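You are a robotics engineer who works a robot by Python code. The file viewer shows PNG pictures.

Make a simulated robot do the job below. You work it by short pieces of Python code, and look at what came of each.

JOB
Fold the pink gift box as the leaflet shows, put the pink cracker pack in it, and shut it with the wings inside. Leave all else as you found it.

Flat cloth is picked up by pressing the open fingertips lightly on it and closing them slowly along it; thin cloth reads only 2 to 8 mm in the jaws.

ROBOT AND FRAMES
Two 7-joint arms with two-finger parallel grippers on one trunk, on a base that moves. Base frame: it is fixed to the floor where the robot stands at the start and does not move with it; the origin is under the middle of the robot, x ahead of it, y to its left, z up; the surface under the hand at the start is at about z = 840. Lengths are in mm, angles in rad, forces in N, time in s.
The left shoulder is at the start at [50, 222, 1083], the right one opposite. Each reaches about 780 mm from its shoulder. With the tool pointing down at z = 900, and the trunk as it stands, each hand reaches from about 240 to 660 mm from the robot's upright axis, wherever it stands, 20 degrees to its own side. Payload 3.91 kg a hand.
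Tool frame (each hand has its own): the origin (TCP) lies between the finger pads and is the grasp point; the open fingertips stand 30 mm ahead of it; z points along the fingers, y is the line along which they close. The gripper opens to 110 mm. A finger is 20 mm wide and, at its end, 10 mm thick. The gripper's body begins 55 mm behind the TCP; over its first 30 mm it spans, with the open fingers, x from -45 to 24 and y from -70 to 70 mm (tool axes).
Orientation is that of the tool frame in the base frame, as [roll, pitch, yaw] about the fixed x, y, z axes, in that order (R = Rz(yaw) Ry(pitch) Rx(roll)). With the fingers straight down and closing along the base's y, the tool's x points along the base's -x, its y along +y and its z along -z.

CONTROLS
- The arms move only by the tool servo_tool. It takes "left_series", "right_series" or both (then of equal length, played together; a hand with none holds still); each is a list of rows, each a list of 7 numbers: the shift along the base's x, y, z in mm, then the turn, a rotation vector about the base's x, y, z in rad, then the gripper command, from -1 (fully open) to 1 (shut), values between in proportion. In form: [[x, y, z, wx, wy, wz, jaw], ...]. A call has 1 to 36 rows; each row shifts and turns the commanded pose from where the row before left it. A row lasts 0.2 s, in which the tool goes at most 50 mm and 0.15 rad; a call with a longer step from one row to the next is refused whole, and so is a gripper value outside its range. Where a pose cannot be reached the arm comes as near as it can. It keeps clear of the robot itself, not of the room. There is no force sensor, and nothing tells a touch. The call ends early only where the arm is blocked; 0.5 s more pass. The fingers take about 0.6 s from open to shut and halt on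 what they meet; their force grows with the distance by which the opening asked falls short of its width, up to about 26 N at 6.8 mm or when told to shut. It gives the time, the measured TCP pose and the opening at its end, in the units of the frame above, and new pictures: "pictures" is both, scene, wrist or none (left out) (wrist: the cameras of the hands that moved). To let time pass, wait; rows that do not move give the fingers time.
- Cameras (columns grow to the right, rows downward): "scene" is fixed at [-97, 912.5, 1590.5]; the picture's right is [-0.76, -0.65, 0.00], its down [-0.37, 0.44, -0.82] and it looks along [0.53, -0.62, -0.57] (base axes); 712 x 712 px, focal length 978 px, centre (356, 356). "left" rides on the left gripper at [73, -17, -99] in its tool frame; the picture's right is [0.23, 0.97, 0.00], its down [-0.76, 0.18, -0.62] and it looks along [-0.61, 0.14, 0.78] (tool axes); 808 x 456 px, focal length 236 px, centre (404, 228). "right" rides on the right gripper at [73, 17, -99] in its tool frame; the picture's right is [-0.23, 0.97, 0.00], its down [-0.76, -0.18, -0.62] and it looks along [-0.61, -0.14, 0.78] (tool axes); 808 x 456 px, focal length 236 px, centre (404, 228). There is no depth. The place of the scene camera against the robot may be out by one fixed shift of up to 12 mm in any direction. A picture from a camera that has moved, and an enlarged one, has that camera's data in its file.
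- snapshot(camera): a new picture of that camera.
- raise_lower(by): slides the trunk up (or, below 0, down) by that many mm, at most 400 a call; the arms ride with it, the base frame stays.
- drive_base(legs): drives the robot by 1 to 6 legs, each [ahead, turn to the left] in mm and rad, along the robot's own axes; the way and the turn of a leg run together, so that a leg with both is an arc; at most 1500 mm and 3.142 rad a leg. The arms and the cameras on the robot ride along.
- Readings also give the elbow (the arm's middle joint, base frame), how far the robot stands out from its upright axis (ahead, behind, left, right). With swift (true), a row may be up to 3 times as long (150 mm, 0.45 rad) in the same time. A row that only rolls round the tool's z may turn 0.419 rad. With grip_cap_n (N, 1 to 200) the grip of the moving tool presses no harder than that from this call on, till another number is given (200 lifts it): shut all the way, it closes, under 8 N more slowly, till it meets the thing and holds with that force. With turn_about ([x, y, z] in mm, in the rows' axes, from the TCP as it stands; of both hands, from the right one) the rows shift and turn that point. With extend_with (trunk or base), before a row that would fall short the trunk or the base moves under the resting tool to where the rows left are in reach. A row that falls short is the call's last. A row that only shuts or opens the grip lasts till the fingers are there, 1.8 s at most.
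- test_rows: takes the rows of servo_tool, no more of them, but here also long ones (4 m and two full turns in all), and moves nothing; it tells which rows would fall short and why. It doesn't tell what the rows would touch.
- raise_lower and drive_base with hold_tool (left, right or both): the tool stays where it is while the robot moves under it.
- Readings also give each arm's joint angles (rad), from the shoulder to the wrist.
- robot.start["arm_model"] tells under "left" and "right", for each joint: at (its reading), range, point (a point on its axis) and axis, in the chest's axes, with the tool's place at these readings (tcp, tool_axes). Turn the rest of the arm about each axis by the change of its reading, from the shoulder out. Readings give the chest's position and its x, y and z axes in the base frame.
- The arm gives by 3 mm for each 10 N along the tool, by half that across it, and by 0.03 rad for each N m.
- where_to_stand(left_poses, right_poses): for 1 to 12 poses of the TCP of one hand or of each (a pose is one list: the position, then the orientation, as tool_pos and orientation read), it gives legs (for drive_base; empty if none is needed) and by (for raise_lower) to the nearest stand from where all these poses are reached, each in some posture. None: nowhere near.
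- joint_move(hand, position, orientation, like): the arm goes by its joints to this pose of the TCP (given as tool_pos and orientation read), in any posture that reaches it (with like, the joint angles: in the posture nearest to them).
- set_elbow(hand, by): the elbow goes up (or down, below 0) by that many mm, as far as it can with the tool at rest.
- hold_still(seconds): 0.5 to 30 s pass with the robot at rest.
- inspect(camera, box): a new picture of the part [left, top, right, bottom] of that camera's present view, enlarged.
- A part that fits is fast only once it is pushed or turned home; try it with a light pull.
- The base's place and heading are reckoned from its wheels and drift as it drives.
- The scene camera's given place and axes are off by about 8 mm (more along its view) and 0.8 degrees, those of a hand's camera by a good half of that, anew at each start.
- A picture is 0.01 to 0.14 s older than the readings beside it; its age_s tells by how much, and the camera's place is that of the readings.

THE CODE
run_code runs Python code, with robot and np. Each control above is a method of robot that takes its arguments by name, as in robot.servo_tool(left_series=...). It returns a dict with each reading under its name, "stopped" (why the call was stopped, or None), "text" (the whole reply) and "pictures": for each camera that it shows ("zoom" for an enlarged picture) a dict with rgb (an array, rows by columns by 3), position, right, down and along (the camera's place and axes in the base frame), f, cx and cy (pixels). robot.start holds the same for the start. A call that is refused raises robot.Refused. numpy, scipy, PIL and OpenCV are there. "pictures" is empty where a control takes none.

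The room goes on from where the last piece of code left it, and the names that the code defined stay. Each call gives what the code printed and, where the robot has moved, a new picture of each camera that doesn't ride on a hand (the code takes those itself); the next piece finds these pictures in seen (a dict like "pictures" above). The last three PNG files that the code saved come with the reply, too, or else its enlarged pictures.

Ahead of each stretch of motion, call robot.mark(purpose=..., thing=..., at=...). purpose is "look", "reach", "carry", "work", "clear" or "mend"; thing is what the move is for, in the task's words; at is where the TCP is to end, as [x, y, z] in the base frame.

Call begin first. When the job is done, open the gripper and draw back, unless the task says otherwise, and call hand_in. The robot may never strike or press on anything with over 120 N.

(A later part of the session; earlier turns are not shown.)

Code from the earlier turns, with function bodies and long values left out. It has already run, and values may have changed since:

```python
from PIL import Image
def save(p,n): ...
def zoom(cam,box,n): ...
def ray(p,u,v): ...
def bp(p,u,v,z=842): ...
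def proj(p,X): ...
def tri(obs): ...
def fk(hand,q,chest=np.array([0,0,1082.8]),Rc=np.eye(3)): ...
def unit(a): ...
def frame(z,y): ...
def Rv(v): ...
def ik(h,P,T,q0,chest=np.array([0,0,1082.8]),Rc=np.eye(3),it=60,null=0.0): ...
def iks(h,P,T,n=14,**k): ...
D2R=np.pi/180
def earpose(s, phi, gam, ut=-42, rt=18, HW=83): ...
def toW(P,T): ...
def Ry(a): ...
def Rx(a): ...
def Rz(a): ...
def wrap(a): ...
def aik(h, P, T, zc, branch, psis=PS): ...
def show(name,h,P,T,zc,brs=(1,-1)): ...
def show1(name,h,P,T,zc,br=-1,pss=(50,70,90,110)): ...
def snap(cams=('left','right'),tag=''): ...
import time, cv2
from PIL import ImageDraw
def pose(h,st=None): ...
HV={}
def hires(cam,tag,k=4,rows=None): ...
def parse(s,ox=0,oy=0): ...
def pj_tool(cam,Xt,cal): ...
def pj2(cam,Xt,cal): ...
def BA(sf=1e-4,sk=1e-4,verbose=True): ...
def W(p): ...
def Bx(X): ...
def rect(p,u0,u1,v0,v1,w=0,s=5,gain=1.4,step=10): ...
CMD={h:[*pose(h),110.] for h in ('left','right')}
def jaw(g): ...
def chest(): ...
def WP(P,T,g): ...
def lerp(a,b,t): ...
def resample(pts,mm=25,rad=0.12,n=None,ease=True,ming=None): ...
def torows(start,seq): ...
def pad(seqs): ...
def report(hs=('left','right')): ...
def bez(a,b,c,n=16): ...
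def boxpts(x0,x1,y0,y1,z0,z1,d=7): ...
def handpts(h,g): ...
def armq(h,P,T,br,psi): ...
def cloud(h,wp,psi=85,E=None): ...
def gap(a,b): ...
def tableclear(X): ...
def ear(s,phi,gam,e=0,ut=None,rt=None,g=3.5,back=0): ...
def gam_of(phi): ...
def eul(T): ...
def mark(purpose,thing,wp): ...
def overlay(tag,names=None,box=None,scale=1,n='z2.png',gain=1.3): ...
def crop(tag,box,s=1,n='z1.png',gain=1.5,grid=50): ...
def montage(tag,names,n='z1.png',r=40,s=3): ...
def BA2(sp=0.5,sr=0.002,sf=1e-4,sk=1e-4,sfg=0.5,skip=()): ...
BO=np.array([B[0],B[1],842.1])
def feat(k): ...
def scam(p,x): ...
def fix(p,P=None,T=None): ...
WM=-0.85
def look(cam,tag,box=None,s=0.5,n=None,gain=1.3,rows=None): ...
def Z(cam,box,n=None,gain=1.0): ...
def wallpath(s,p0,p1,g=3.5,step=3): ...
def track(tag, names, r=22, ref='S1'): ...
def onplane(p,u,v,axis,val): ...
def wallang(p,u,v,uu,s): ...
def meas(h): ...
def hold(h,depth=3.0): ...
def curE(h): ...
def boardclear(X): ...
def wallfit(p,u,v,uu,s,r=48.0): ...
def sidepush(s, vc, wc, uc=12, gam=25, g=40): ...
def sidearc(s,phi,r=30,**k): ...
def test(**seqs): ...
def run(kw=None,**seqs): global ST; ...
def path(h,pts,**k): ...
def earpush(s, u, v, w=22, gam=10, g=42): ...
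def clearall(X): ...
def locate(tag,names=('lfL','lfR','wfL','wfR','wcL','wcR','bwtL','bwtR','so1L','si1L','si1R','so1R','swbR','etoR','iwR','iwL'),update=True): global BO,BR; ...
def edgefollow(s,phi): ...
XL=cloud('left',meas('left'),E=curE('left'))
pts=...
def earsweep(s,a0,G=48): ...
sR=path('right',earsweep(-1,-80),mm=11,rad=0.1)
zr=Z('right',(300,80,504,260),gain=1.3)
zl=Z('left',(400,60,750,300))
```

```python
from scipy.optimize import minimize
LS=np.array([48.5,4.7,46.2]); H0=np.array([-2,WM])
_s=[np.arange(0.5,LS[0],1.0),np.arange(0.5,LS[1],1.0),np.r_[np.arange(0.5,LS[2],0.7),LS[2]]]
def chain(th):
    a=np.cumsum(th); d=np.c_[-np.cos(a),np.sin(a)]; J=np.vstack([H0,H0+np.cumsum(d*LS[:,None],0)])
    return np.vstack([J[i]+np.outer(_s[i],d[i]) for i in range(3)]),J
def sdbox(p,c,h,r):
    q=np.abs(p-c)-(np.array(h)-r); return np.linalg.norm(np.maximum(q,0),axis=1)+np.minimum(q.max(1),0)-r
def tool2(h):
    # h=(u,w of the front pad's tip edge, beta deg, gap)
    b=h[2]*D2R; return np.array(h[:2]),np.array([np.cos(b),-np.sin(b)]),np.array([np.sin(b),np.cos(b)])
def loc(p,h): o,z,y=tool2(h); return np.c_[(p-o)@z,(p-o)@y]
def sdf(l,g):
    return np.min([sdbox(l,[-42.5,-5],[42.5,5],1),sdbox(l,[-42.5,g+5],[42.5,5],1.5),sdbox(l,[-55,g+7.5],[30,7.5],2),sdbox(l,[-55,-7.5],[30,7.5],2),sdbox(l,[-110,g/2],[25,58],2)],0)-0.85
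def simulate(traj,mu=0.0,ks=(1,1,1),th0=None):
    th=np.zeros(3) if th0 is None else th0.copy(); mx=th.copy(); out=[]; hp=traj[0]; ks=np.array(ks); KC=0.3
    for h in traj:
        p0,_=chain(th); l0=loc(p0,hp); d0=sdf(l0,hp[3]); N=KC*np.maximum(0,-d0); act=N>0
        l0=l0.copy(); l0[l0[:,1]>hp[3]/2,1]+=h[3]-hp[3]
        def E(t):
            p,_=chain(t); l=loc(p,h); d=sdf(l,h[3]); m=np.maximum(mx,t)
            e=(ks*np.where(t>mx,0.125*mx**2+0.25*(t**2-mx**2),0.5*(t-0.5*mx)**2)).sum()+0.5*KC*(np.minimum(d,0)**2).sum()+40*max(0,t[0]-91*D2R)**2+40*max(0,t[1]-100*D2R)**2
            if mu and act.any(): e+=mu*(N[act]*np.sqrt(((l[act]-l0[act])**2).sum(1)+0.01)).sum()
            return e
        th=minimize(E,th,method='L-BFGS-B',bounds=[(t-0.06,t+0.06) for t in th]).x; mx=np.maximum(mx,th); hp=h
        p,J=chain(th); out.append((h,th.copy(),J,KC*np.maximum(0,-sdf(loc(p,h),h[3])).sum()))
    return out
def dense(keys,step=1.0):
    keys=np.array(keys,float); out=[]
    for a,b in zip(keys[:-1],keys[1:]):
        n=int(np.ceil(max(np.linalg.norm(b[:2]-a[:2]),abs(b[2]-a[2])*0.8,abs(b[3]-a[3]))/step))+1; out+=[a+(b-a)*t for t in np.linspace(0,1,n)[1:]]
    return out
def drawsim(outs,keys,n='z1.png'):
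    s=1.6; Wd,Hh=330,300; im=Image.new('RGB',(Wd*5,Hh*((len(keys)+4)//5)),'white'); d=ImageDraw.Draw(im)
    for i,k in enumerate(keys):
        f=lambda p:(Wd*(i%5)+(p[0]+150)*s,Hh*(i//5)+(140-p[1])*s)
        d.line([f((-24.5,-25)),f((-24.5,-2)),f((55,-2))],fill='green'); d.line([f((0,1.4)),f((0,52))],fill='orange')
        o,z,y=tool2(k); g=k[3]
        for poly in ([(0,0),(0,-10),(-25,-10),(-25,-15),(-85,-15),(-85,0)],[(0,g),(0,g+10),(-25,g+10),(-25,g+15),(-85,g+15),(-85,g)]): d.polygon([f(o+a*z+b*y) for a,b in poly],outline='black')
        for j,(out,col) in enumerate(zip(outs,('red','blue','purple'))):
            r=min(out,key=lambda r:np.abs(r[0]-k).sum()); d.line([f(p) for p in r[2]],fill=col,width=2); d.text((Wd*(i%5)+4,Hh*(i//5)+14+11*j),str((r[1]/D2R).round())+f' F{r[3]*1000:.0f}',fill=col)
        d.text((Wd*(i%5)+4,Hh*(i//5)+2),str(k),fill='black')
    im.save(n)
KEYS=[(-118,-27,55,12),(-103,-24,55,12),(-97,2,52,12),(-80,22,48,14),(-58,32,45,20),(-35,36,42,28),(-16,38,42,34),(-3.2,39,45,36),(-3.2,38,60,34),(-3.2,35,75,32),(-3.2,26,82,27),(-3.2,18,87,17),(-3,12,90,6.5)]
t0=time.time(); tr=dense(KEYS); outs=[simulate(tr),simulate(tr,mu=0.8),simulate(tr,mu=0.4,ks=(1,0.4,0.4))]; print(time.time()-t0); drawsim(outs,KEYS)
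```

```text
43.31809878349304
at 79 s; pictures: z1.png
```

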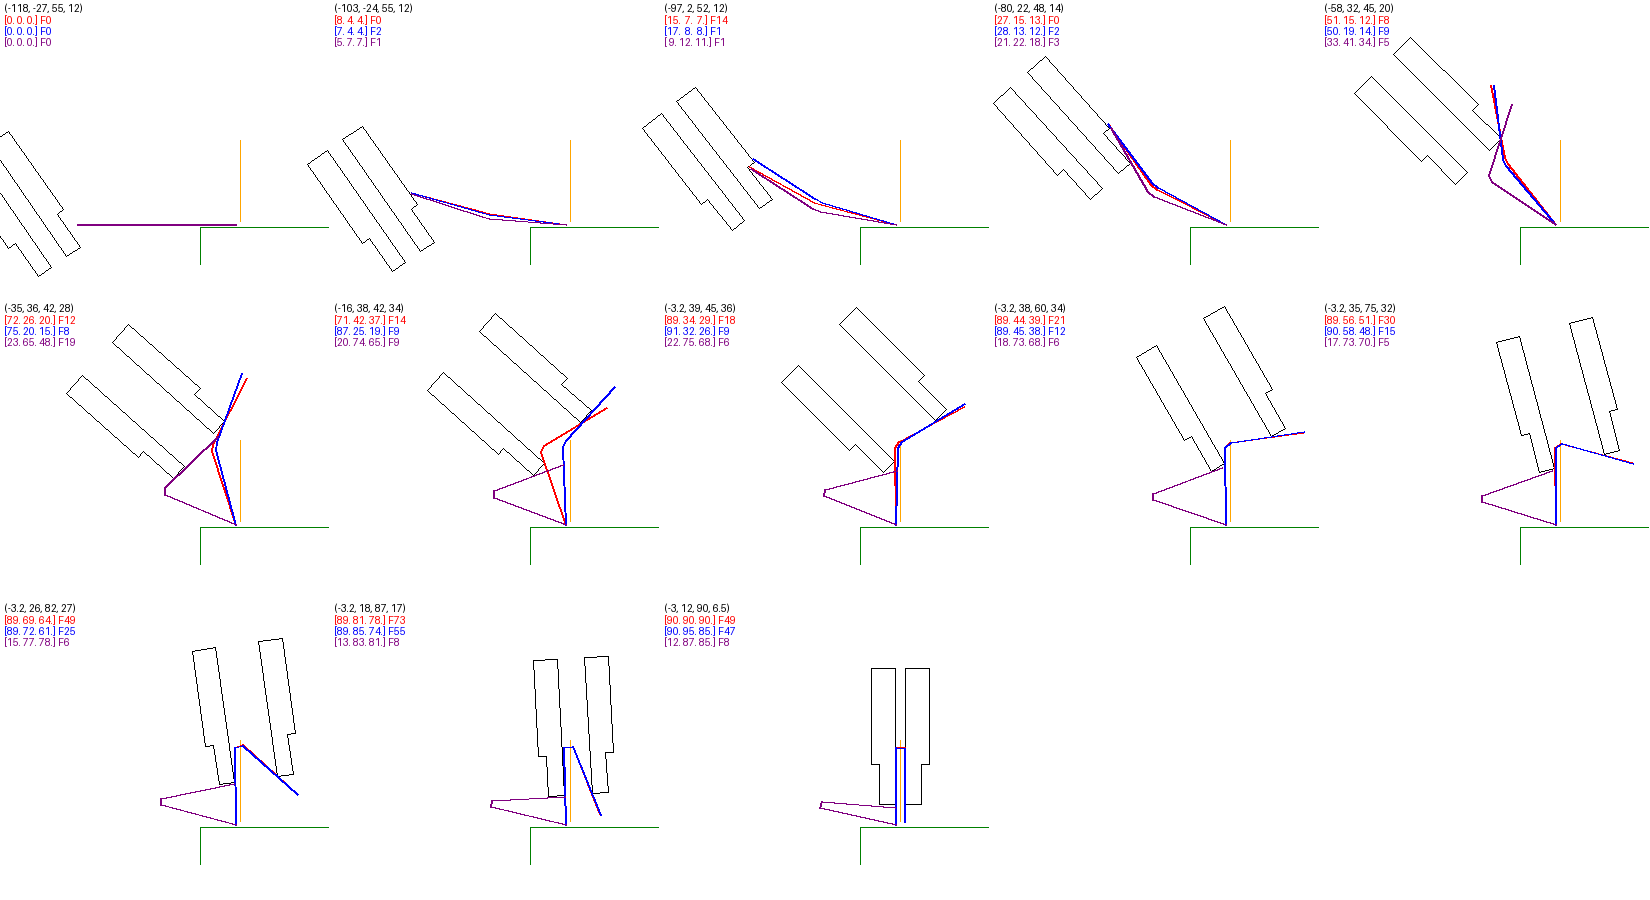

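```python
KEYS=[(-112,-42,55,12),(-94,-34,53,12),(-78,-16,50,12),(-60,2,47,14),(-42,15,45,18),(-28,27,44,24),(-15,34,44,30),(-3.2,38,46,35),(-3.2,38,60,34),(-3.2,35,74,32),(-3.2,26,81,27),(-3.2,18,86,17),(-3,11,90,6.5)]
tr=dense(KEYS,1.3); outs=[simulate(tr),simulate(tr,mu=0.8),simulate(tr,mu=0.4,ks=(1,0.4,0.4))]; drawsim(outs,KEYS)
def fw(h,v=0,yaw=0):
    b=h[2]*D2R; z=np.array([np.cos(b),0,-np.sin(b)]); yb=np.array([np.sin(b),0,np.cos(b)]); T=frame(z,-yb)
    return WP(np.array([h[0],v,h[1]])+yb*h[3]/2-30*z,T,h[3])
print(Bx(BO+fw(KEYS[-1])[1][:,0]))
XL=cloud('left',meas('left'),E=curE('left'))
for k in KEYS:
    wp=fw(k); X=cloud('right',wp,psi=70); print(k,gap(XL,X)[0],clearall(X)['table'],[armq('right',wp[0],wp[1],-1,p)[0][3:].round(1) for p in (60,90)])
rel=[earpush(-1,24,55,25,28,39),earpush(-1,5,50,32,22,48),earpush(-1,-5,50,55,16,46),earpush(-1,-14,48,78,12,40)]
appr=bez(rel[-1],W([-165,-20,110]),fw((-122,-25,55,12)))+[fw(KEYS[0])]
sA=path('right',rel+appr,mm=24,rad=0.13); print(len(sA),[clearall(cloud('right',p))['box'] for p in sA]); test(right=sA)
```

```text
[ 0. -1.  0.]
(-112, -42, 55, 12) 190 68.0 [array([ 1.9,  0.2, -1.7,  0.2]), array([ 1.9,  0.5, -1.6,  0.7])]
(-94, -34, 53, 12) 178 50.0 [array([ 1.9,  0.1, -1.7,  0.2]), array([ 1.9,  0.5, -1.6,  0.6])]
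(-78, -16, 50, 12) 163 35.0 [array([ 2. ,  0.1, -1.7,  0.2]), array([ 2. ,  0.4, -1.6,  0.6])]
(-60, 2, 47, 14) 146 26.0 [array([ 2. ,  0.1, -1.8,  0.1]), array([ 2. ,  0.4, -1.6,  0.6])]
(-42, 15, 45, 18) 124 23.0 [array([ 2. ,  0. , -1.7,  0.1]), array([ 2. ,  0.4, -1.6,  0.5])]
(-28, 27, 44, 24) 100 23.0 [array([ 1.9,  0. , -1.7,  0. ]), array([ 1.9,  0.4, -1.6,  0.5])]
(-15, 34, 44, 30) 79 28.0 [array([ 1.9,  0.1, -1.7, -0. ]), array([ 1.9,  0.4, -1.6,  0.4])]
(-3.2, 38, 46, 35) 62 33.0 [array([ 1.9,  0.1, -1.7, -0.1]), array([ 1.9,  0.5, -1.6,  0.4])]
(-3.2, 38, 60, 34) 56 34.0 [array([ 1.8,  0.5, -1.7, -0.1]), array([ 1.8,  0.8, -1.4,  0.2])]
(-3.2, 35, 74, 32) 36 34.0 [array([ 1.7,  0.7, -1.7, -0.2]), array([ 1.7,  1.1, -1.4, -0. ])]
(-3.2, 26, 81, 27) 22 26.0 [array([ 1.6,  0.8, -1.7, -0.3]), array([ 1.6,  1.2, -1.4, -0.1])]
(-3.2, 18, 86, 17) 14 19.0 [array([ 1.5,  0.9, -1.7, -0.3]), array([ 1.5,  1.3, -1.3, -0.2])]
(-3, 11, 90, 6.5) 7 12.0 [array([ 1.4,  1. , -1.7, -0.4]), array([ 1.4,  1.4, -1.3, -0.2])]
19 [19.0, 24.0, 41.0, 63.0, 75.0, 73.0, 70.0, 66.0, 60.0, 56.0, 52.0, 46.0, 41.0, 34.0, 24.0, 13.0, 1.0, 7.0, 4.0]
every row is in reach
at 79 s; pictures: scene, z1.png
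```

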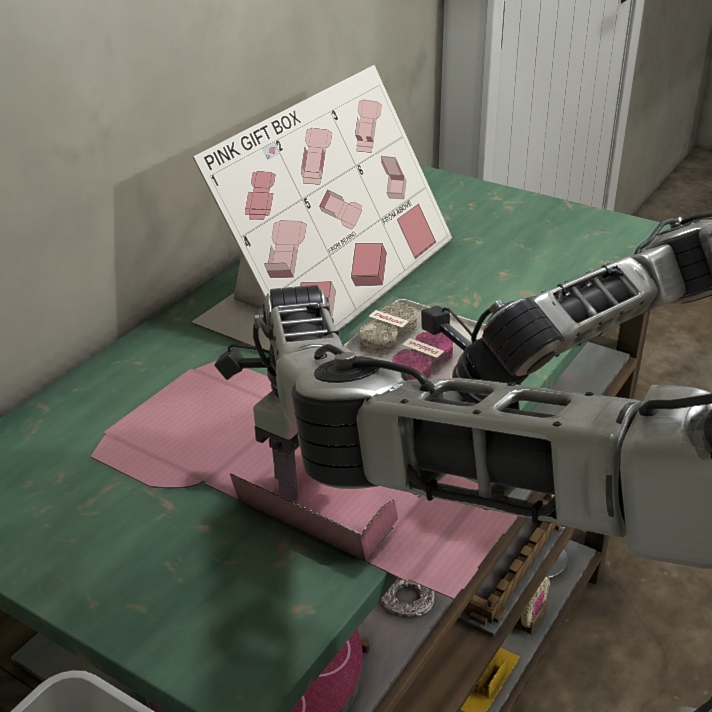

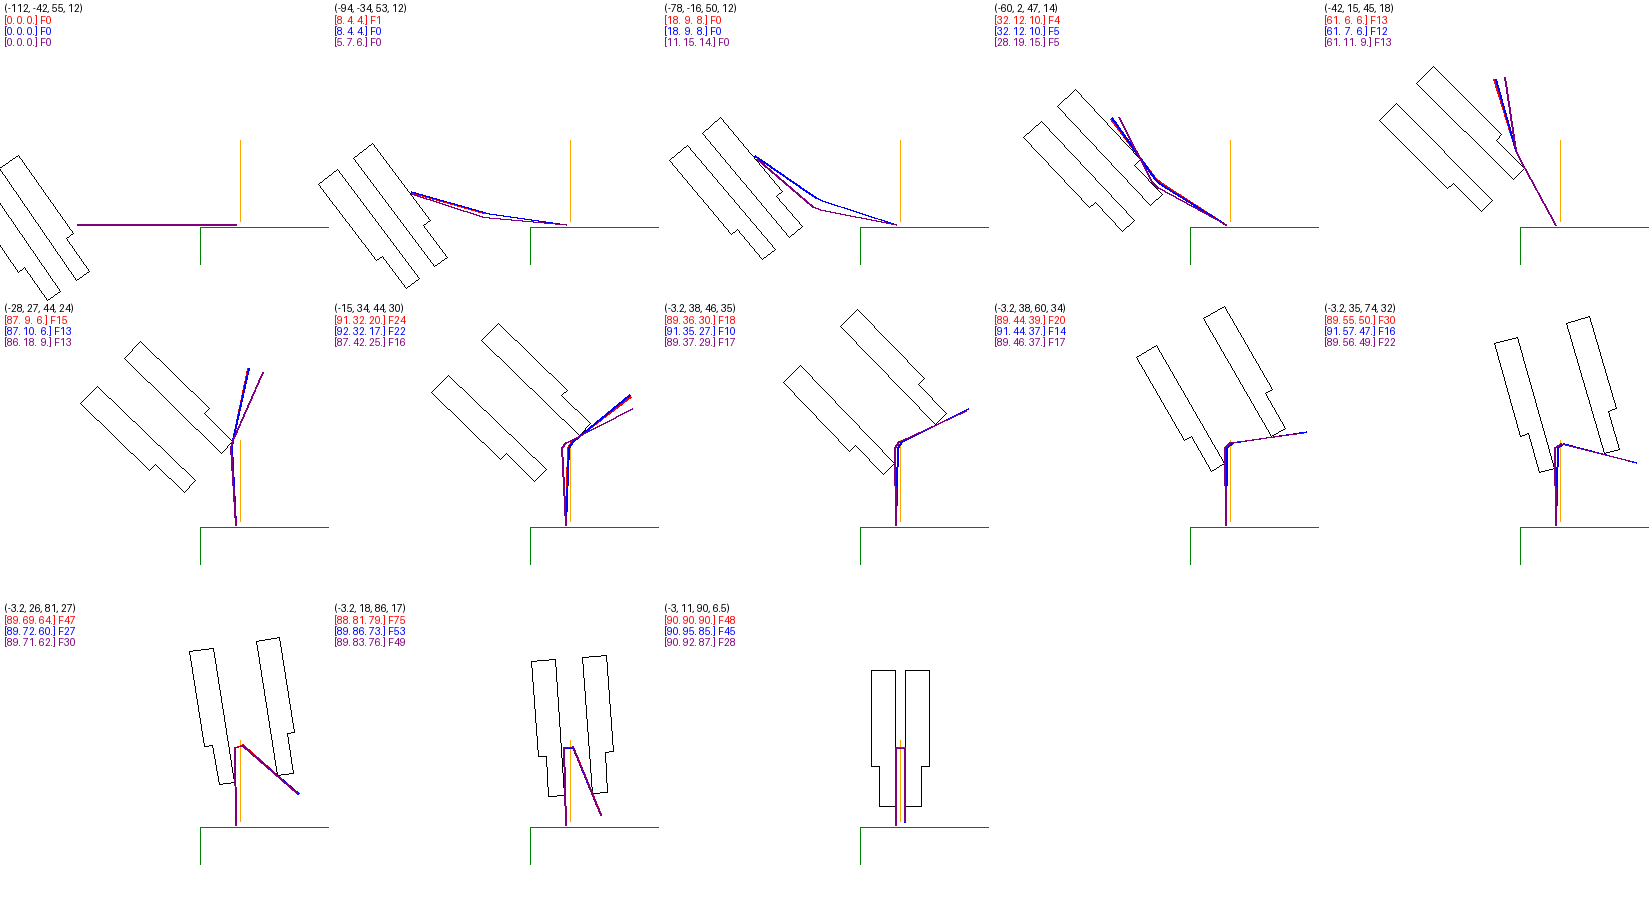

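```python
def wire(d,p,P,T,b,col,f=lambda x:x):
    c=np.array([[x,y,z] for x in b[0:2] for y in b[2:4] for z in b[4:6]]); uv=f(proj(p,c@T.T+P))
    for i in range(8):
        for j in range(i):
            if bin(i^j).count('1')==1: d.line([tuple(uv[i]),tuple(uv[j])],fill=col)
p=fix(HV['L4']); im=Image.fromarray(np.clip(p['rgb'][400:850,1650:2350]*1.8,0,255).astype('uint8')).resize((1400,900),Image.LANCZOS); d=ImageDraw.Draw(im)
for b,col in (((-25,25,-58,58,-106,-55),'cyan'),((-46,-25,-32,32,-118,-72),'yellow'),((-10,10,-40,-30,5,30),'red')): wire(d,p,HV['R4']['P'],HV['R4']['T'],b,col,lambda x:(x-[1650,400])*2)
im.save('z1.png')
p=fix(HV['S1']); im=Image.fromarray(np.clip(p['rgb'][450:1200,1350:2150]*1.5,0,255).astype('uint8')); d=ImageDraw.Draw(im)
for b,col in (((-25,25,-58,58,-106,-55),'cyan'),((55,98,-3,37,-130,-88),'yellow'),((-10,10,55,65,5,30),'red')): wire(d,p,np.array([426.7,209.1,1129]),HV['R2']['T'],b,col,lambda x:(x-[1350,450]))
im.save('z2.png')
```

```text
at 79 s; pictures: z1.png, z2.png
```

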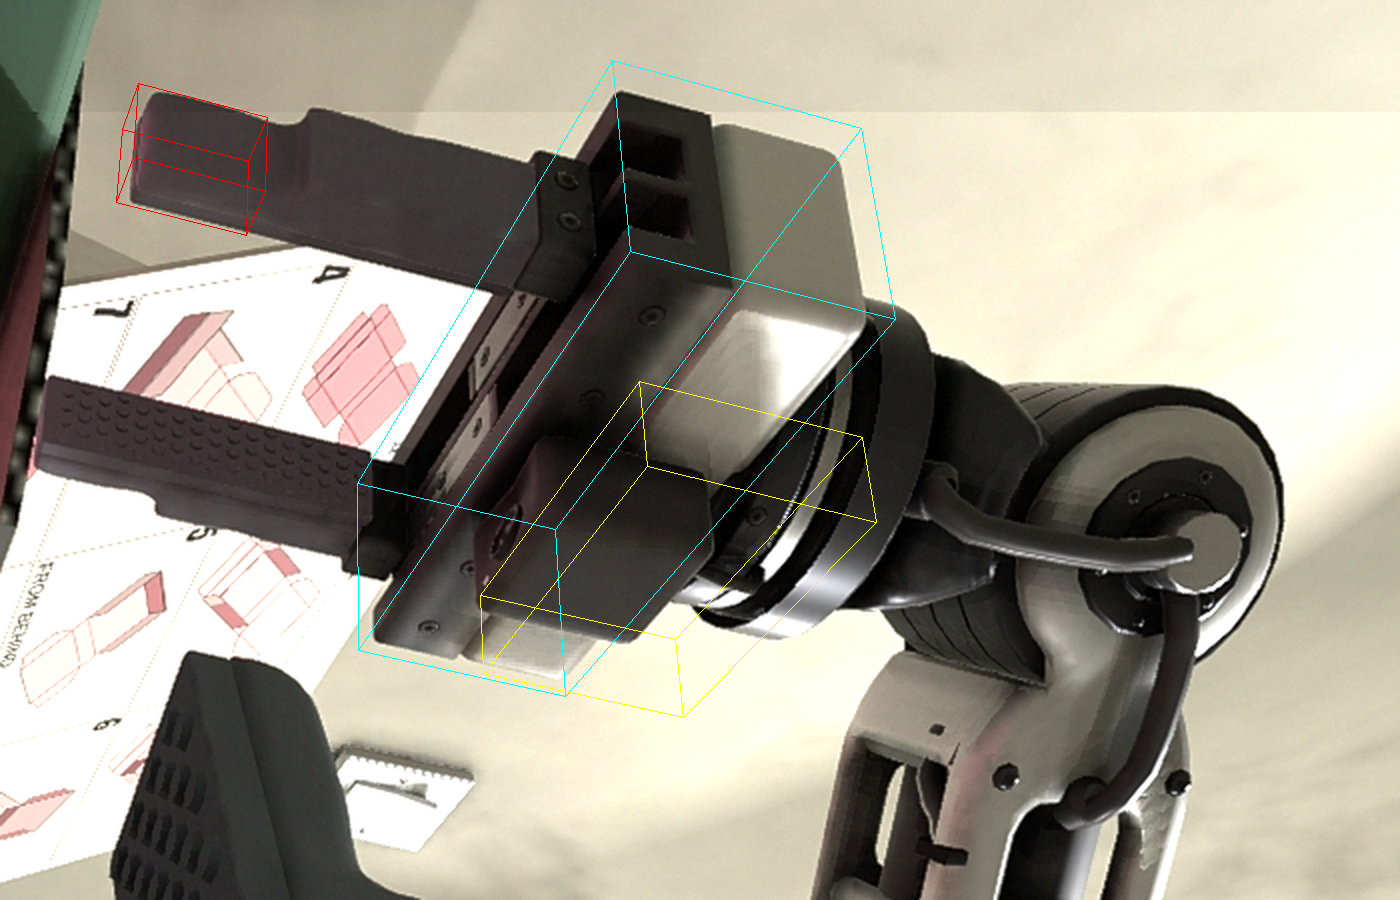

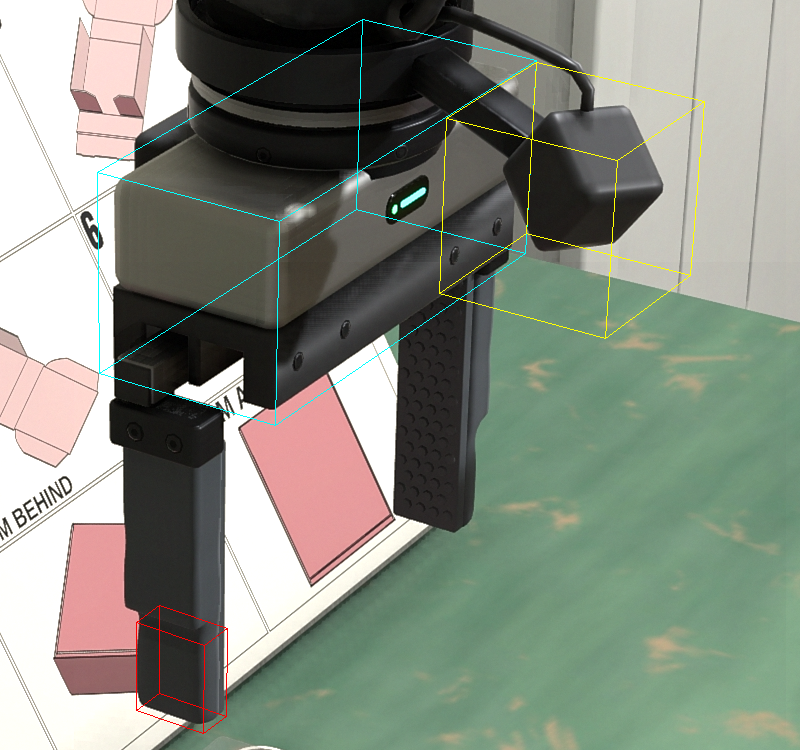

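```python
KEYS=[(-114,-46,55,12),(-94,-38,53,12),(-78,-19,50,12),(-60,1,47,14),(-44,15,45,20),(-33,28,42,30),(-18,35,42,36),(-3.4,38,46,36),(-3.2,38,60,34),(-3.2,35,74,32),(-3.2,26,81,27),(-3.2,18,86,17),(-3,11,90,6.5)]
appr=bez(rel[-1],W([-180,-20,110]),fw((-131,-28,55,12)))+[fw(KEYS[0])]
sA=path('right',rel+appr,mm=24,rad=0.13); print([clearall(cloud('right',p))['box'] for p in sA])
sF=resample([fw(k) for k in KEYS[:8]],mm=11,rad=0.08); test(right=sA+sF)
mark('clear','pink gift box (right ear)',sA[4]); run(right=sA[:5])
zr=Z('right',(200,60,604,330),gain=1.3); zs=Z('scene',(200,420,540,620))
```

```text
[19.0, 25.0, 42.0, 64.0, 75.0, 73.0, 70.0, 65.0, 61.0, 58.0, 54.0, 50.0, 45.0, 36.0, 26.0, 15.0, 12.0, 10.0, 7.0]
every row is in reach
['t: 80.9'] stopped: None chest [-42.7, 212.1, 1209.8] [0.995, 0.0998, 0.0005]
left tcp [127.   14.4  30.2] tip [126.8  14.4   0.2] err [1.  0.1 2.7] [-0.     0.005 -0.001] open 59.4 q [ 1.34  0.12 -1.7   0.9   1.49 -1.31 -2.3 ]
right tcp [-29.5 -70.  108.9] tip [-23.  -69.6  79.6] err [ 0.8 -0.4  1.6] [0.003 0.    0.005] open 39.1 q [ 0.98  0.37 -1.21  1.97  0.88 -1.82 -1.76]
at 81 s; pictures: scene, v_right.png, v_scene.png
```

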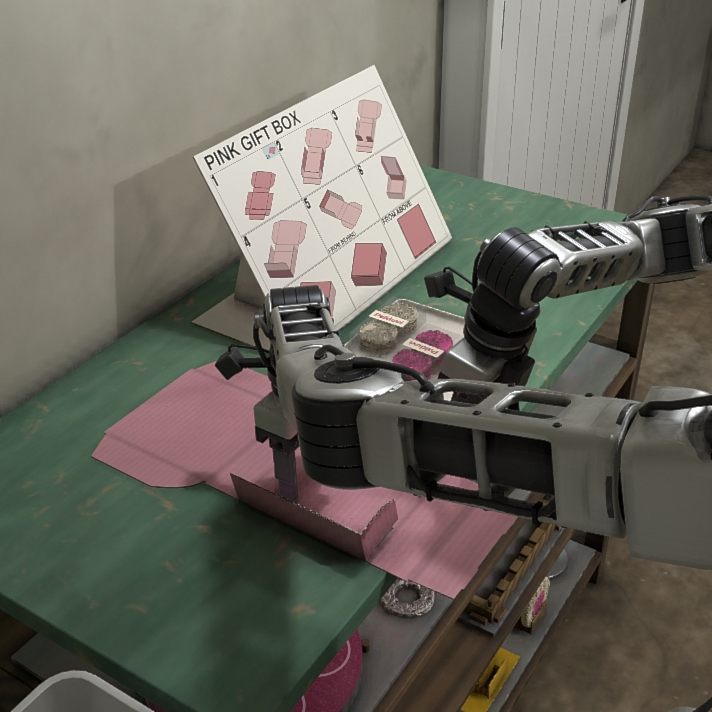

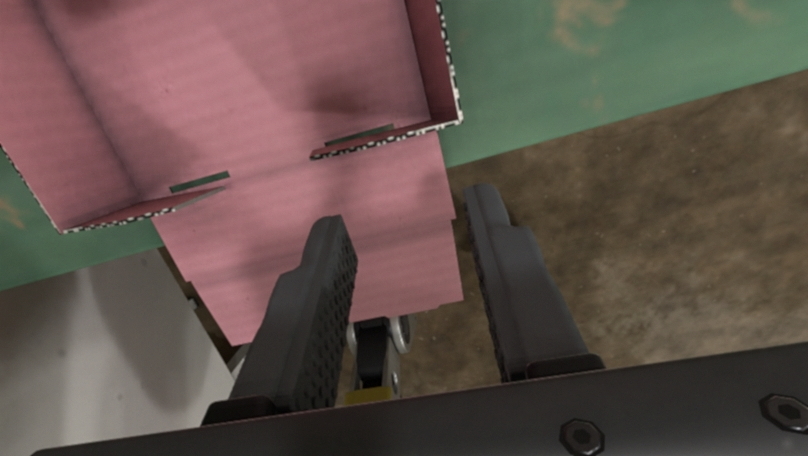

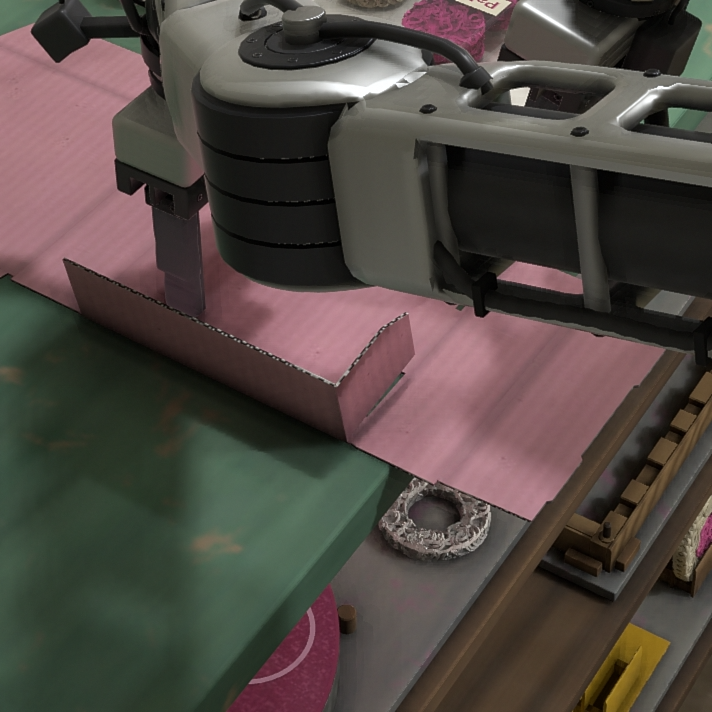

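```python
print([onplane(zr,u,v,2,0) for u,v in ((169,187),(227,171),(393,124),(325,141))],wallfit(zr,460,121,0,-1),wallfit(zr,61,233,0,1))
hires('scene','S',rows=[1,2,3]); locate('S',names=('lfL','lfR','wfL','wcL','bwtL','iwL'))
def debias(h,k=0.8): CMD[h][0]=CMD[h][0]+k*(pose(h)[0]-CMD[h][0])
debias('right')
mark('reach','pink gift box (front wall)',sA[-1]); run(right=sA[5:])
sF=resample([CMD['right']]+[fw(k) for k in KEYS[1:6]],mm=11,rad=0.08)
mark('work','pink gift box (front wall)',sF[-1]); run(right=sF)
zr=Z('right',(200,0,604,330),gain=1.3); zs=Z('scene',(320,440,500,620))
```

```text
[array([ 6. , 65.1,  0. ]), array([ 5.6, 29. ,  0. ]), array([  5.1, -63.9,   0. ]), array([  6.3, -28.1,   0. ])] (76.5, 5.3) (20.0, 2.1)
used ['lfL', 'lfR', 'wfL', 'wcL', 'bwtL', 'iwL'] shift [0.2 0.8 0. ] yaw -0.0043 res 2.0
['t: 84.3'] stopped: None chest [-42.7, 212.2, 1209.9] [0.995, 0.0998, 0.0005]
left tcp [126.7  14.2  30.2] tip [126.5  14.2   0.2] err [1.  0.1 2.7] [-0.     0.005 -0.001] open 59.4 q [ 1.34  0.12 -1.7   0.9   1.49 -1.31 -2.3 ]
right tcp [-126.3    0.2  -18.9] tip [-109.     0.4  -43.4] err [ 0.2  1.6 -0.9] [ 0.005 -0.003 -0.003] open 11.9 q [ 0.51  0.19 -1.56  1.93 -0.1  -1.72 -0.05]
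['t: 87.1'] stopped: None chest [-42.6, 212.2, 1210.0] [0.995, 0.0998, 0.0004]
left tcp [126.9  14.2  30.3] tip [126.7  14.2   0.3] err [1.2 0.  2.8] [0.001 0.006 0.001] open 59.4 q [ 1.34  0.12 -1.7   0.9   1.49 -1.31 -2.3 ]
right tcp [-46.1   0.4  57.9] tip [-23.9   0.3  37.8] err [-0.9  0.4 -1.3] [ 0.     0.002 -0.002] open 29.4 q [ 0.69  0.18 -1.49  1.95 -0.13 -1.74 -0.12]
at 87 s; pictures: scene, v_right.png, v_scene.png
```

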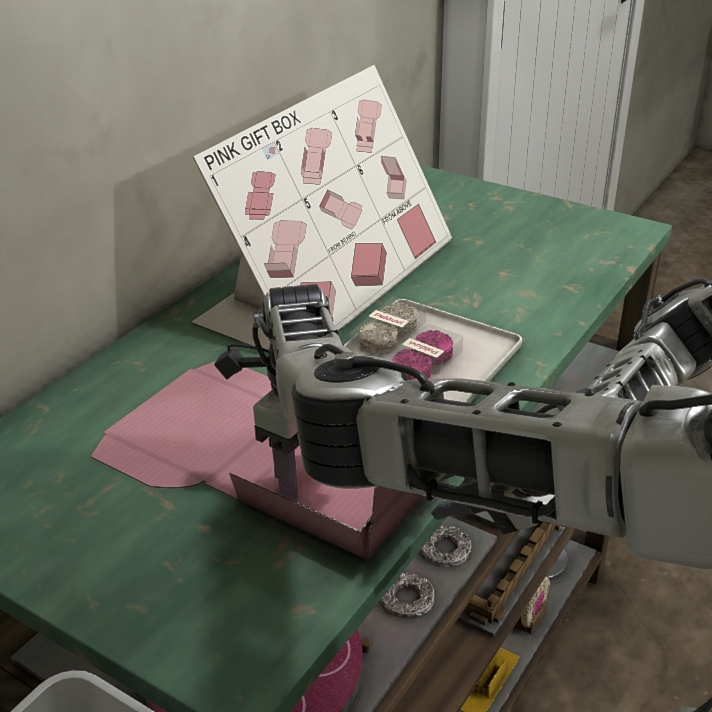

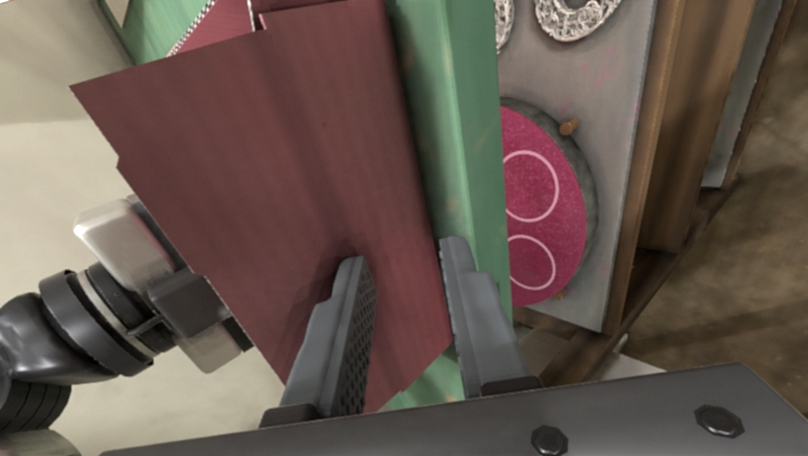

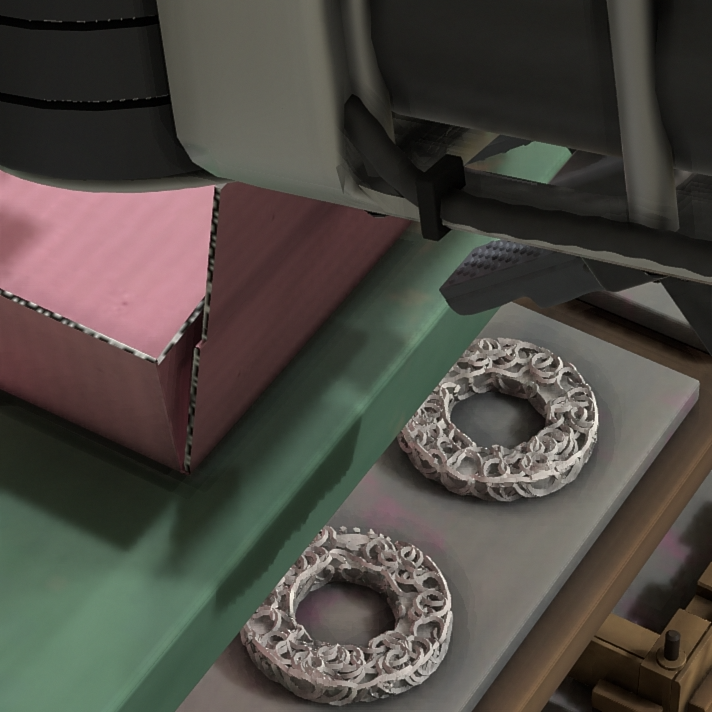

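```python
print(onplane(zr,259,14,1,-84.2),onplane(zr,69,86,1,-78.4),onplane(zr,452,343,1,84),'scene',onplane(zs,200,345,1,84.2),onplane(zs,189,472,1,84.2))
sF=resample([CMD['right']]+[fw(k) for k in KEYS[6:9]],mm=8,rad=0.06)
mark('work','pink gift box (inner wall)',sF[-1]); run(right=sF)
zr=Z('right',(200,0,604,330),gain=1.3); zs=Z('scene',(320,440,500,620))
```

```text
[-13.1 -84.2  54.7] [-13.6 -78.4 102. ] [-3.4 84.   4.3] scene [-5.9 84.2 51.9] [-2.  84.2  3.9]
['t: 89.5'] stopped: None chest [-42.8, 212.1, 1210.0] [0.995, 0.0998, 0.0007]
left tcp [126.8  14.3  30.2] tip [126.7  14.2   0.2] err [1.1 0.1 2.7] [-0.002  0.003  0.   ] open 59.4 q [ 1.34  0.12 -1.7   0.9   1.49 -1.3  -2.3 ]
right tcp [-5.3 -0.9 72.7] tip [ 9.9 -0.8 46.8] err [-1.8 -0.9  0.2] [ 0.003 -0.007 -0.   ] open 35.3 q [ 0.77  0.13 -1.23  1.82  0.28 -1.76 -0.31]
at 90 s; pictures: scene, v_right.png, v_scene.png
```

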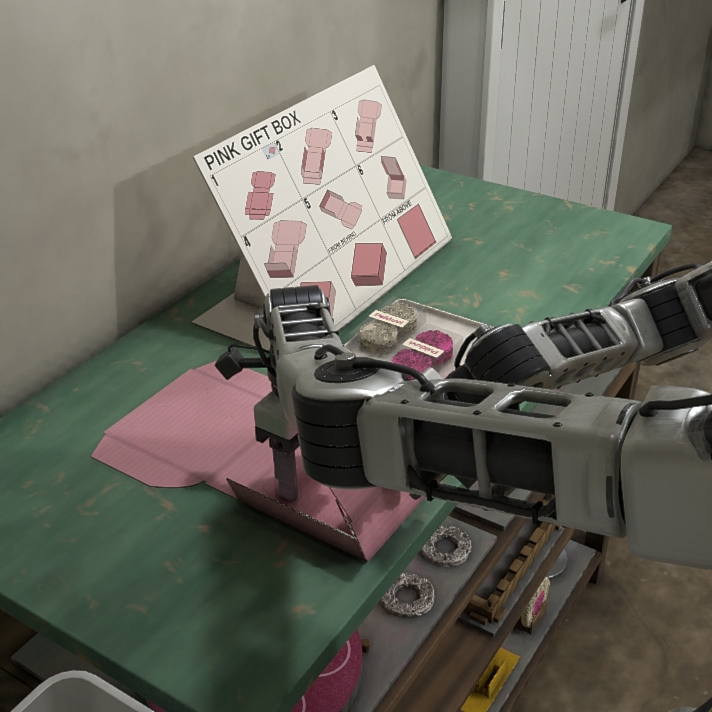

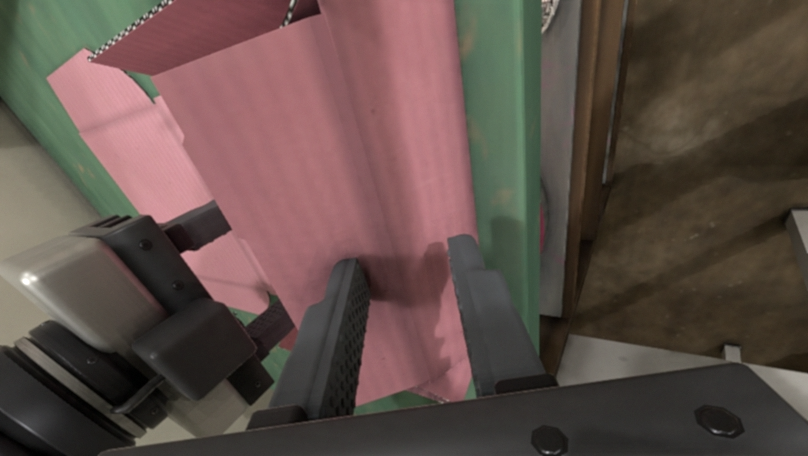

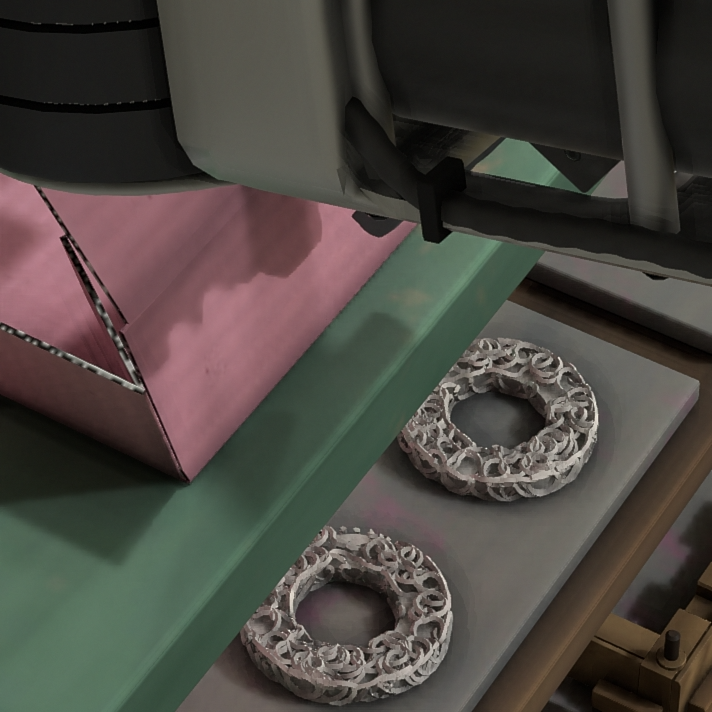

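```python
print('right cam: fw top',onplane(zr,320,15,1,-81.2),'inner end',onplane(zr,150,77,1,-78.4))
print('scene: fw top',onplane(zs,121,331,1,84.2),'bottom',onplane(zs,187,483,1,84.2),'inner pt',onplane(zs,38,186,1,79),'wall',wallfit(zs,143,391,0,1))
hires('scene','S',rows=[1,2,3]); locate('S',names=('lfL','lfR','wfL','wcL','bwtL'),update=False)
zr2=Z('right',(150,0,500,200),gain=1.3); zs2=Z('scene',(320,480,440,580),gain=1.3); zl=Z('left',(100,0,750,340))
```

```text
right cam: fw top [ 10.3 -81.2  53.7] inner end [ 37.2 -78.4  88.8]
scene: fw top [18.6 84.2 43.9] bottom [-1.4 84.2 -0.6] inner pt [47.3 79.  76.1] wall (70.5, 5.4)
used ['lfL', 'lfR', 'wfL', 'wcL', 'bwtL'] shift [ 0.4 -0.   0. ] yaw 0.001 res 2.3
at 90 s; pictures: v_right.png, v_scene.png, v_left.png
```

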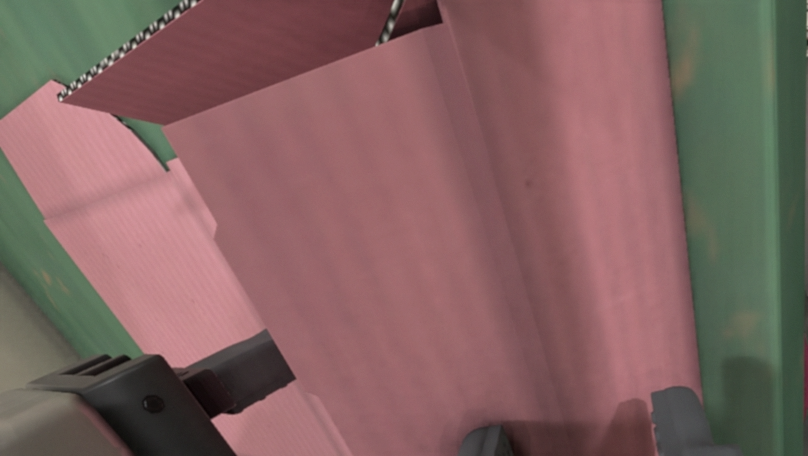

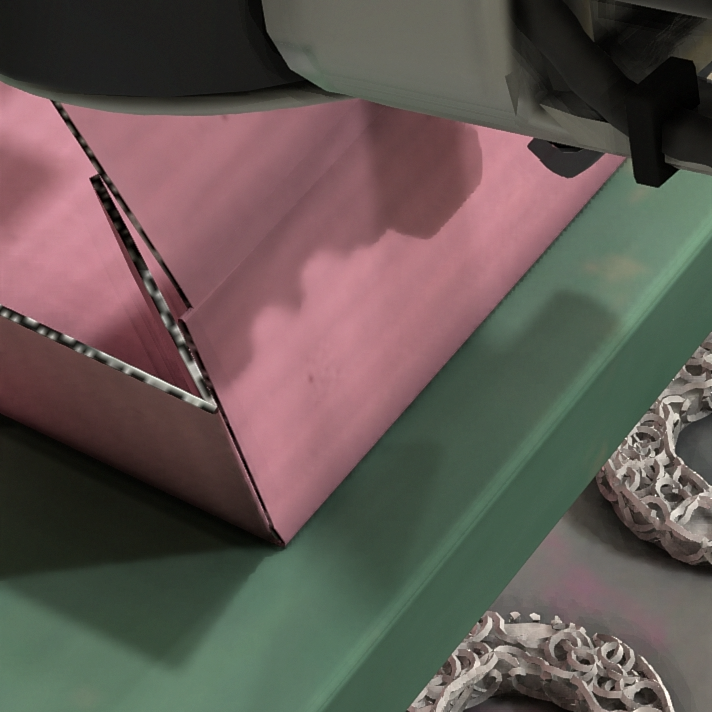

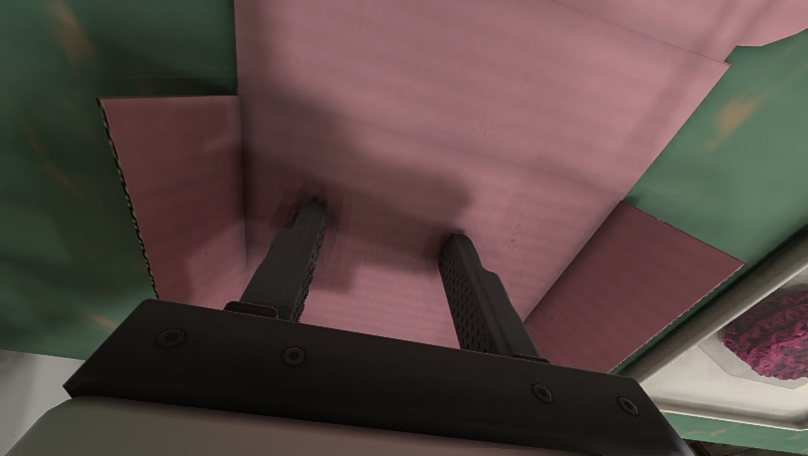

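```python
def simulate(traj,mu=0.0,ks=(1,1,1),ce=1.0,state=None):
    th,mx,hp=(np.zeros(3),np.zeros(3),traj[0]) if state is None else state; out=[]; ks=np.array(ks); KC=0.3; y0=0.14
    for h in traj:
        p0,_=chain(th); l0=loc(p0,hp); d0=sdf(l0,hp[3]); N=KC*np.maximum(0,-d0); act=N>0
        l0=l0.copy(); l0[l0[:,1]>hp[3]/2,1]+=h[3]-hp[3]
        rest=np.maximum(0,0.53*mx-y0); m_=np.maximum(mx,y0/0.53)
        def E(t):
            p,_=chain(t); l=loc(p,h); d=sdf(l,h[3])
            e=(ks*np.where(t>m_,0.5*(m_-rest)**2+y0*(t-m_)+0.235*(t**2-m_**2),0.5*(t-rest)**2)).sum()+0.5*KC*(np.minimum(d,0)**2).sum()+0.5*ce*max(0,t[0]-88*D2R)**2+40*max(0,t[1]-100*D2R)**2
            if mu and act.any(): e+=mu*(N[act]*np.sqrt(((l[act]-l0[act])**2).sum(1)+0.01)).sum()
            return e
        th=minimize(E,th,method='L-BFGS-B',bounds=[(t-0.08,t+0.08) for t in th],options=dict(maxiter=40)).x; mx=np.maximum(mx,th); hp=h
        p,J=chain(th); out.append((h,th.copy(),J,KC*np.maximum(0,-sdf(loc(p,h),h[3])).sum()))
    return out,(th,mx,hp)
P,T=pose('right'); print('front pad edge now',Bx(P+30*T[:,2]+T[:,1]*35.3/2))
past=dense(KEYS[2:8]+[(-5.3,38,60,35)],1.3); STT={}
for mu,k,ce in ((0.5,1,0.3),(1.0,1,0.3),(0.5,1,1),(1.0,1,1),(0.5,2,1),(1.0,2,1),(1.0,3,1),(0.5,3,1),(1.0,2,0.3)):
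    o,stt=simulate(past,mu,(1,k,k),ce); STT[(mu,k,ce)]=stt; r=min(o,key=lambda r:np.abs(r[0]-KEYS[5]).sum()); print(mu,k,ce,(r[1]/D2R).round(),(o[-1][1]/D2R).round())
```

```text
front pad edge now [-5.3105 -0.7513 37.8933]
0.5 1 0.3 [ 86. -19. -75.] [86. -0. -0.]
1.0 1 0.3 [ 79.  -7. -86.] [120. -45. -59.]
0.5 1 1 [ 86. -19. -75.] [86. -0. -0.]
1.0 1 1 [ 79.  -7. -86.] [120. -40. -63.]
0.5 2 1 [ 82. -24. -72.] [86. -0. -0.]
1.0 2 1 [ 79. -12. -81.] [119. -39. -64.]
1.0 3 1 [ 80. -17. -76.] [119. -45. -58.]
0.5 3 1 [ 82. -28. -68.] [86. -0. -0.]
1.0 2 0.3 [ 79. -12. -81.] [119. -40. -64.]
at 90 s; pictures: none, as the robot has not moved
```

```python
past=dense(KEYS[0:8]+[(-5.3,38,60,35)],1.6); STT={}
for mu,k,ce in ((0.5,1,0.3),(1.0,1,0.3),(1.0,1,1),(0.5,2,1),(1.0,2,1),(1.0,3,1),(0.5,3,1),(1.0,2,0.3),(0.5,2,0.3)):
    o,stt=simulate(past,mu,(1,k,k),ce); STT[(mu,k,ce)]=stt; r=min(o,key=lambda r:np.abs(r[0]-KEYS[5]).sum()); print(mu,k,ce,(r[1]/D2R).round(),(o[-1][1]/D2R).round())
save(seen['scene'],'z1.png') if False else None
```

```text
0.5 1 0.3 [84.  8.  4.] [98. 39. 28.]
1.0 1 0.3 [84.  7.  4.] [99. 38. 27.]
1.0 1 1 [84.  7.  4.] [98. 39. 28.]
0.5 2 1 [85.  4.  2.] [107.  25.  18.]
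1.0 2 1 [85.  4.  2.] [102.  33.  24.]
1.0 3 1 [85.  3.  1.] [113.  13.  11.]
0.5 3 1 [85.  3.  1.] [115.  11.   9.]
1.0 2 0.3 [85.  4.  2.] [103.  31.  23.]
0.5 2 0.3 [85.  4.  2.] [113.  13.  11.]
at 90 s; pictures: none, as the robot has not moved
```

```python
def byB(Bu,Bw,beta,Au=-3.3):
    g=(Bu-Au)/np.sin(beta*D2R); return (Au,round(Bw-g*np.cos(beta*D2R),1),beta,round(g,1))
K2=[(-5.3,38,60,35),byB(28,66,52,-5),byB(31,75,45,-4.5),byB(35,69,51,-4),byB(39.5,60,60),byB(41.5,47,72),byB(38.5,33,81),byB(29,19,86),byB(16,11.5,88),(-3,10,90,6.5)]
outs=[]
for key in ((1.0,3,1),(0.5,3,1),(0.5,2,0.3)):
    mu,k,ce=key; outs.append(simulate(dense(K2,1.2),mu,(1,k,k),ce,STT[key])[0])
drawsim(outs,K2)
```

```text
at 90 s; pictures: z1.png
```

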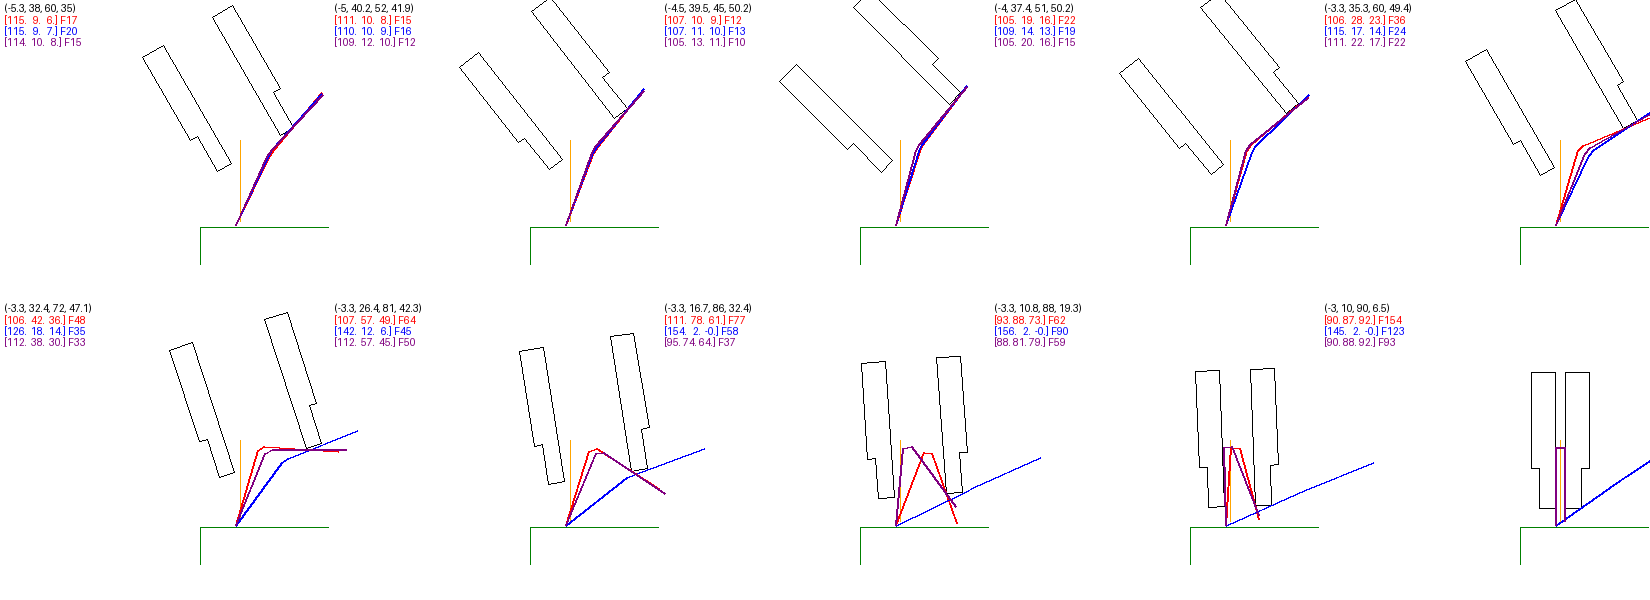

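```python
def hook(lean,kink,Aw=16,lead=8,Au=None):
    th=np.array([90+lean,kink*0.55,kink*0.45])*D2R; p,J=chain(th); e=J[-1]
    A=np.array([-2+(Aw-WM)*np.tan(lean*D2R)-1.2 if Au is None else Au,Aw]); d=e-A; L=np.linalg.norm(d)
    b=np.arctan2(d[0],d[1])+np.arcsin(lead/L); g=L*np.cos(np.arcsin(lead/L))+0.85
    return (round(A[0],1),Aw,round(b/D2R,1),round(g,1))
K3=[(-5.3,38,60,35),(-3,28,42,60),(-1,19,29,87),(-0.3,16,22,88),hook(10,8),hook(5,22),hook(1,38),hook(0,55),hook(0,72),hook(0,90),hook(0,108,lead=6),hook(0,125,lead=2),(-3.2,14,88,27),(-3.2,11,89,16),(-3,10,90,6.5)]
outs=[]
for key in ((1.0,3,1),(0.5,3,1),(0.5,2,0.3)):
    mu,k,ce=key; outs.append(simulate(dense(K3,1.3),mu,(1,k,k),ce,STT[key])[0])
drawsim(outs,K3)
for k in K3:
    wp=fw(k); X=cloud('right',wp,psi=55); print(k,gap(XL,X)[0],clearall(X)['table'],armq('right',wp[0],wp[1],-1,55)[0][3:].round(1))
test(right=resample([CMD['right']]+[fw(k) for k in K3[1:]],mm=14,rad=0.1))
```

```text
(-5.3, 38, 60, 35) 56 34.0 [ 1.8  0.4 -1.7 -0.2]
(-3, 28, 42, 60) 44 22.0 [ 1.9 -0.  -1.7 -0.1]
(-1, 19, 29, 87) 35 12.0 [ 1.9 -0.3 -1.7 -0.1]
(-0.3, 16, 22, 88) 45 8.0 [ 1.9 -0.5 -1.7  0. ]
(-0.2, 16, 21.1, 82.9) 48 8.0 [ 1.8 -0.5 -1.7  0. ]
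(-1.7, 16, 24.5, 81.9) 45 8.0 [ 1.9 -0.4 -1.7 -0. ]
(-2.9, 16, 30.2, 79.4) 40 9.0 [ 1.9 -0.3 -1.7 -0. ]
(-3.2, 16, 39.8, 75.2) 36 10.0 [ 1.9 -0.1 -1.7 -0.1]
(-3.2, 16, 50.8, 69.5) 37 11.0 [ 1.8  0.2 -1.7 -0.2]
(-3.2, 16, 63.2, 62.0) 37 13.0 [ 1.7  0.4 -1.7 -0.3]
(-3.2, 16, 74.6, 53.5) 25 15.0 [ 1.6  0.7 -1.7 -0.3]
(-3.2, 16, 83.6, 44.8) 11 16.0 [ 1.5  0.8 -1.7 -0.4]
(-3.2, 14, 88, 27) 5 15.0 [ 1.4  0.9 -1.7 -0.4]
(-3.2, 11, 89, 16) 6 12.0 [ 1.4  0.9 -1.7 -0.4]
(-3, 10, 90, 6.5) 7 12.0 [ 1.4  0.9 -1.7 -0.4]
every row is in reach
at 90 s; pictures: scene, z1.png
```

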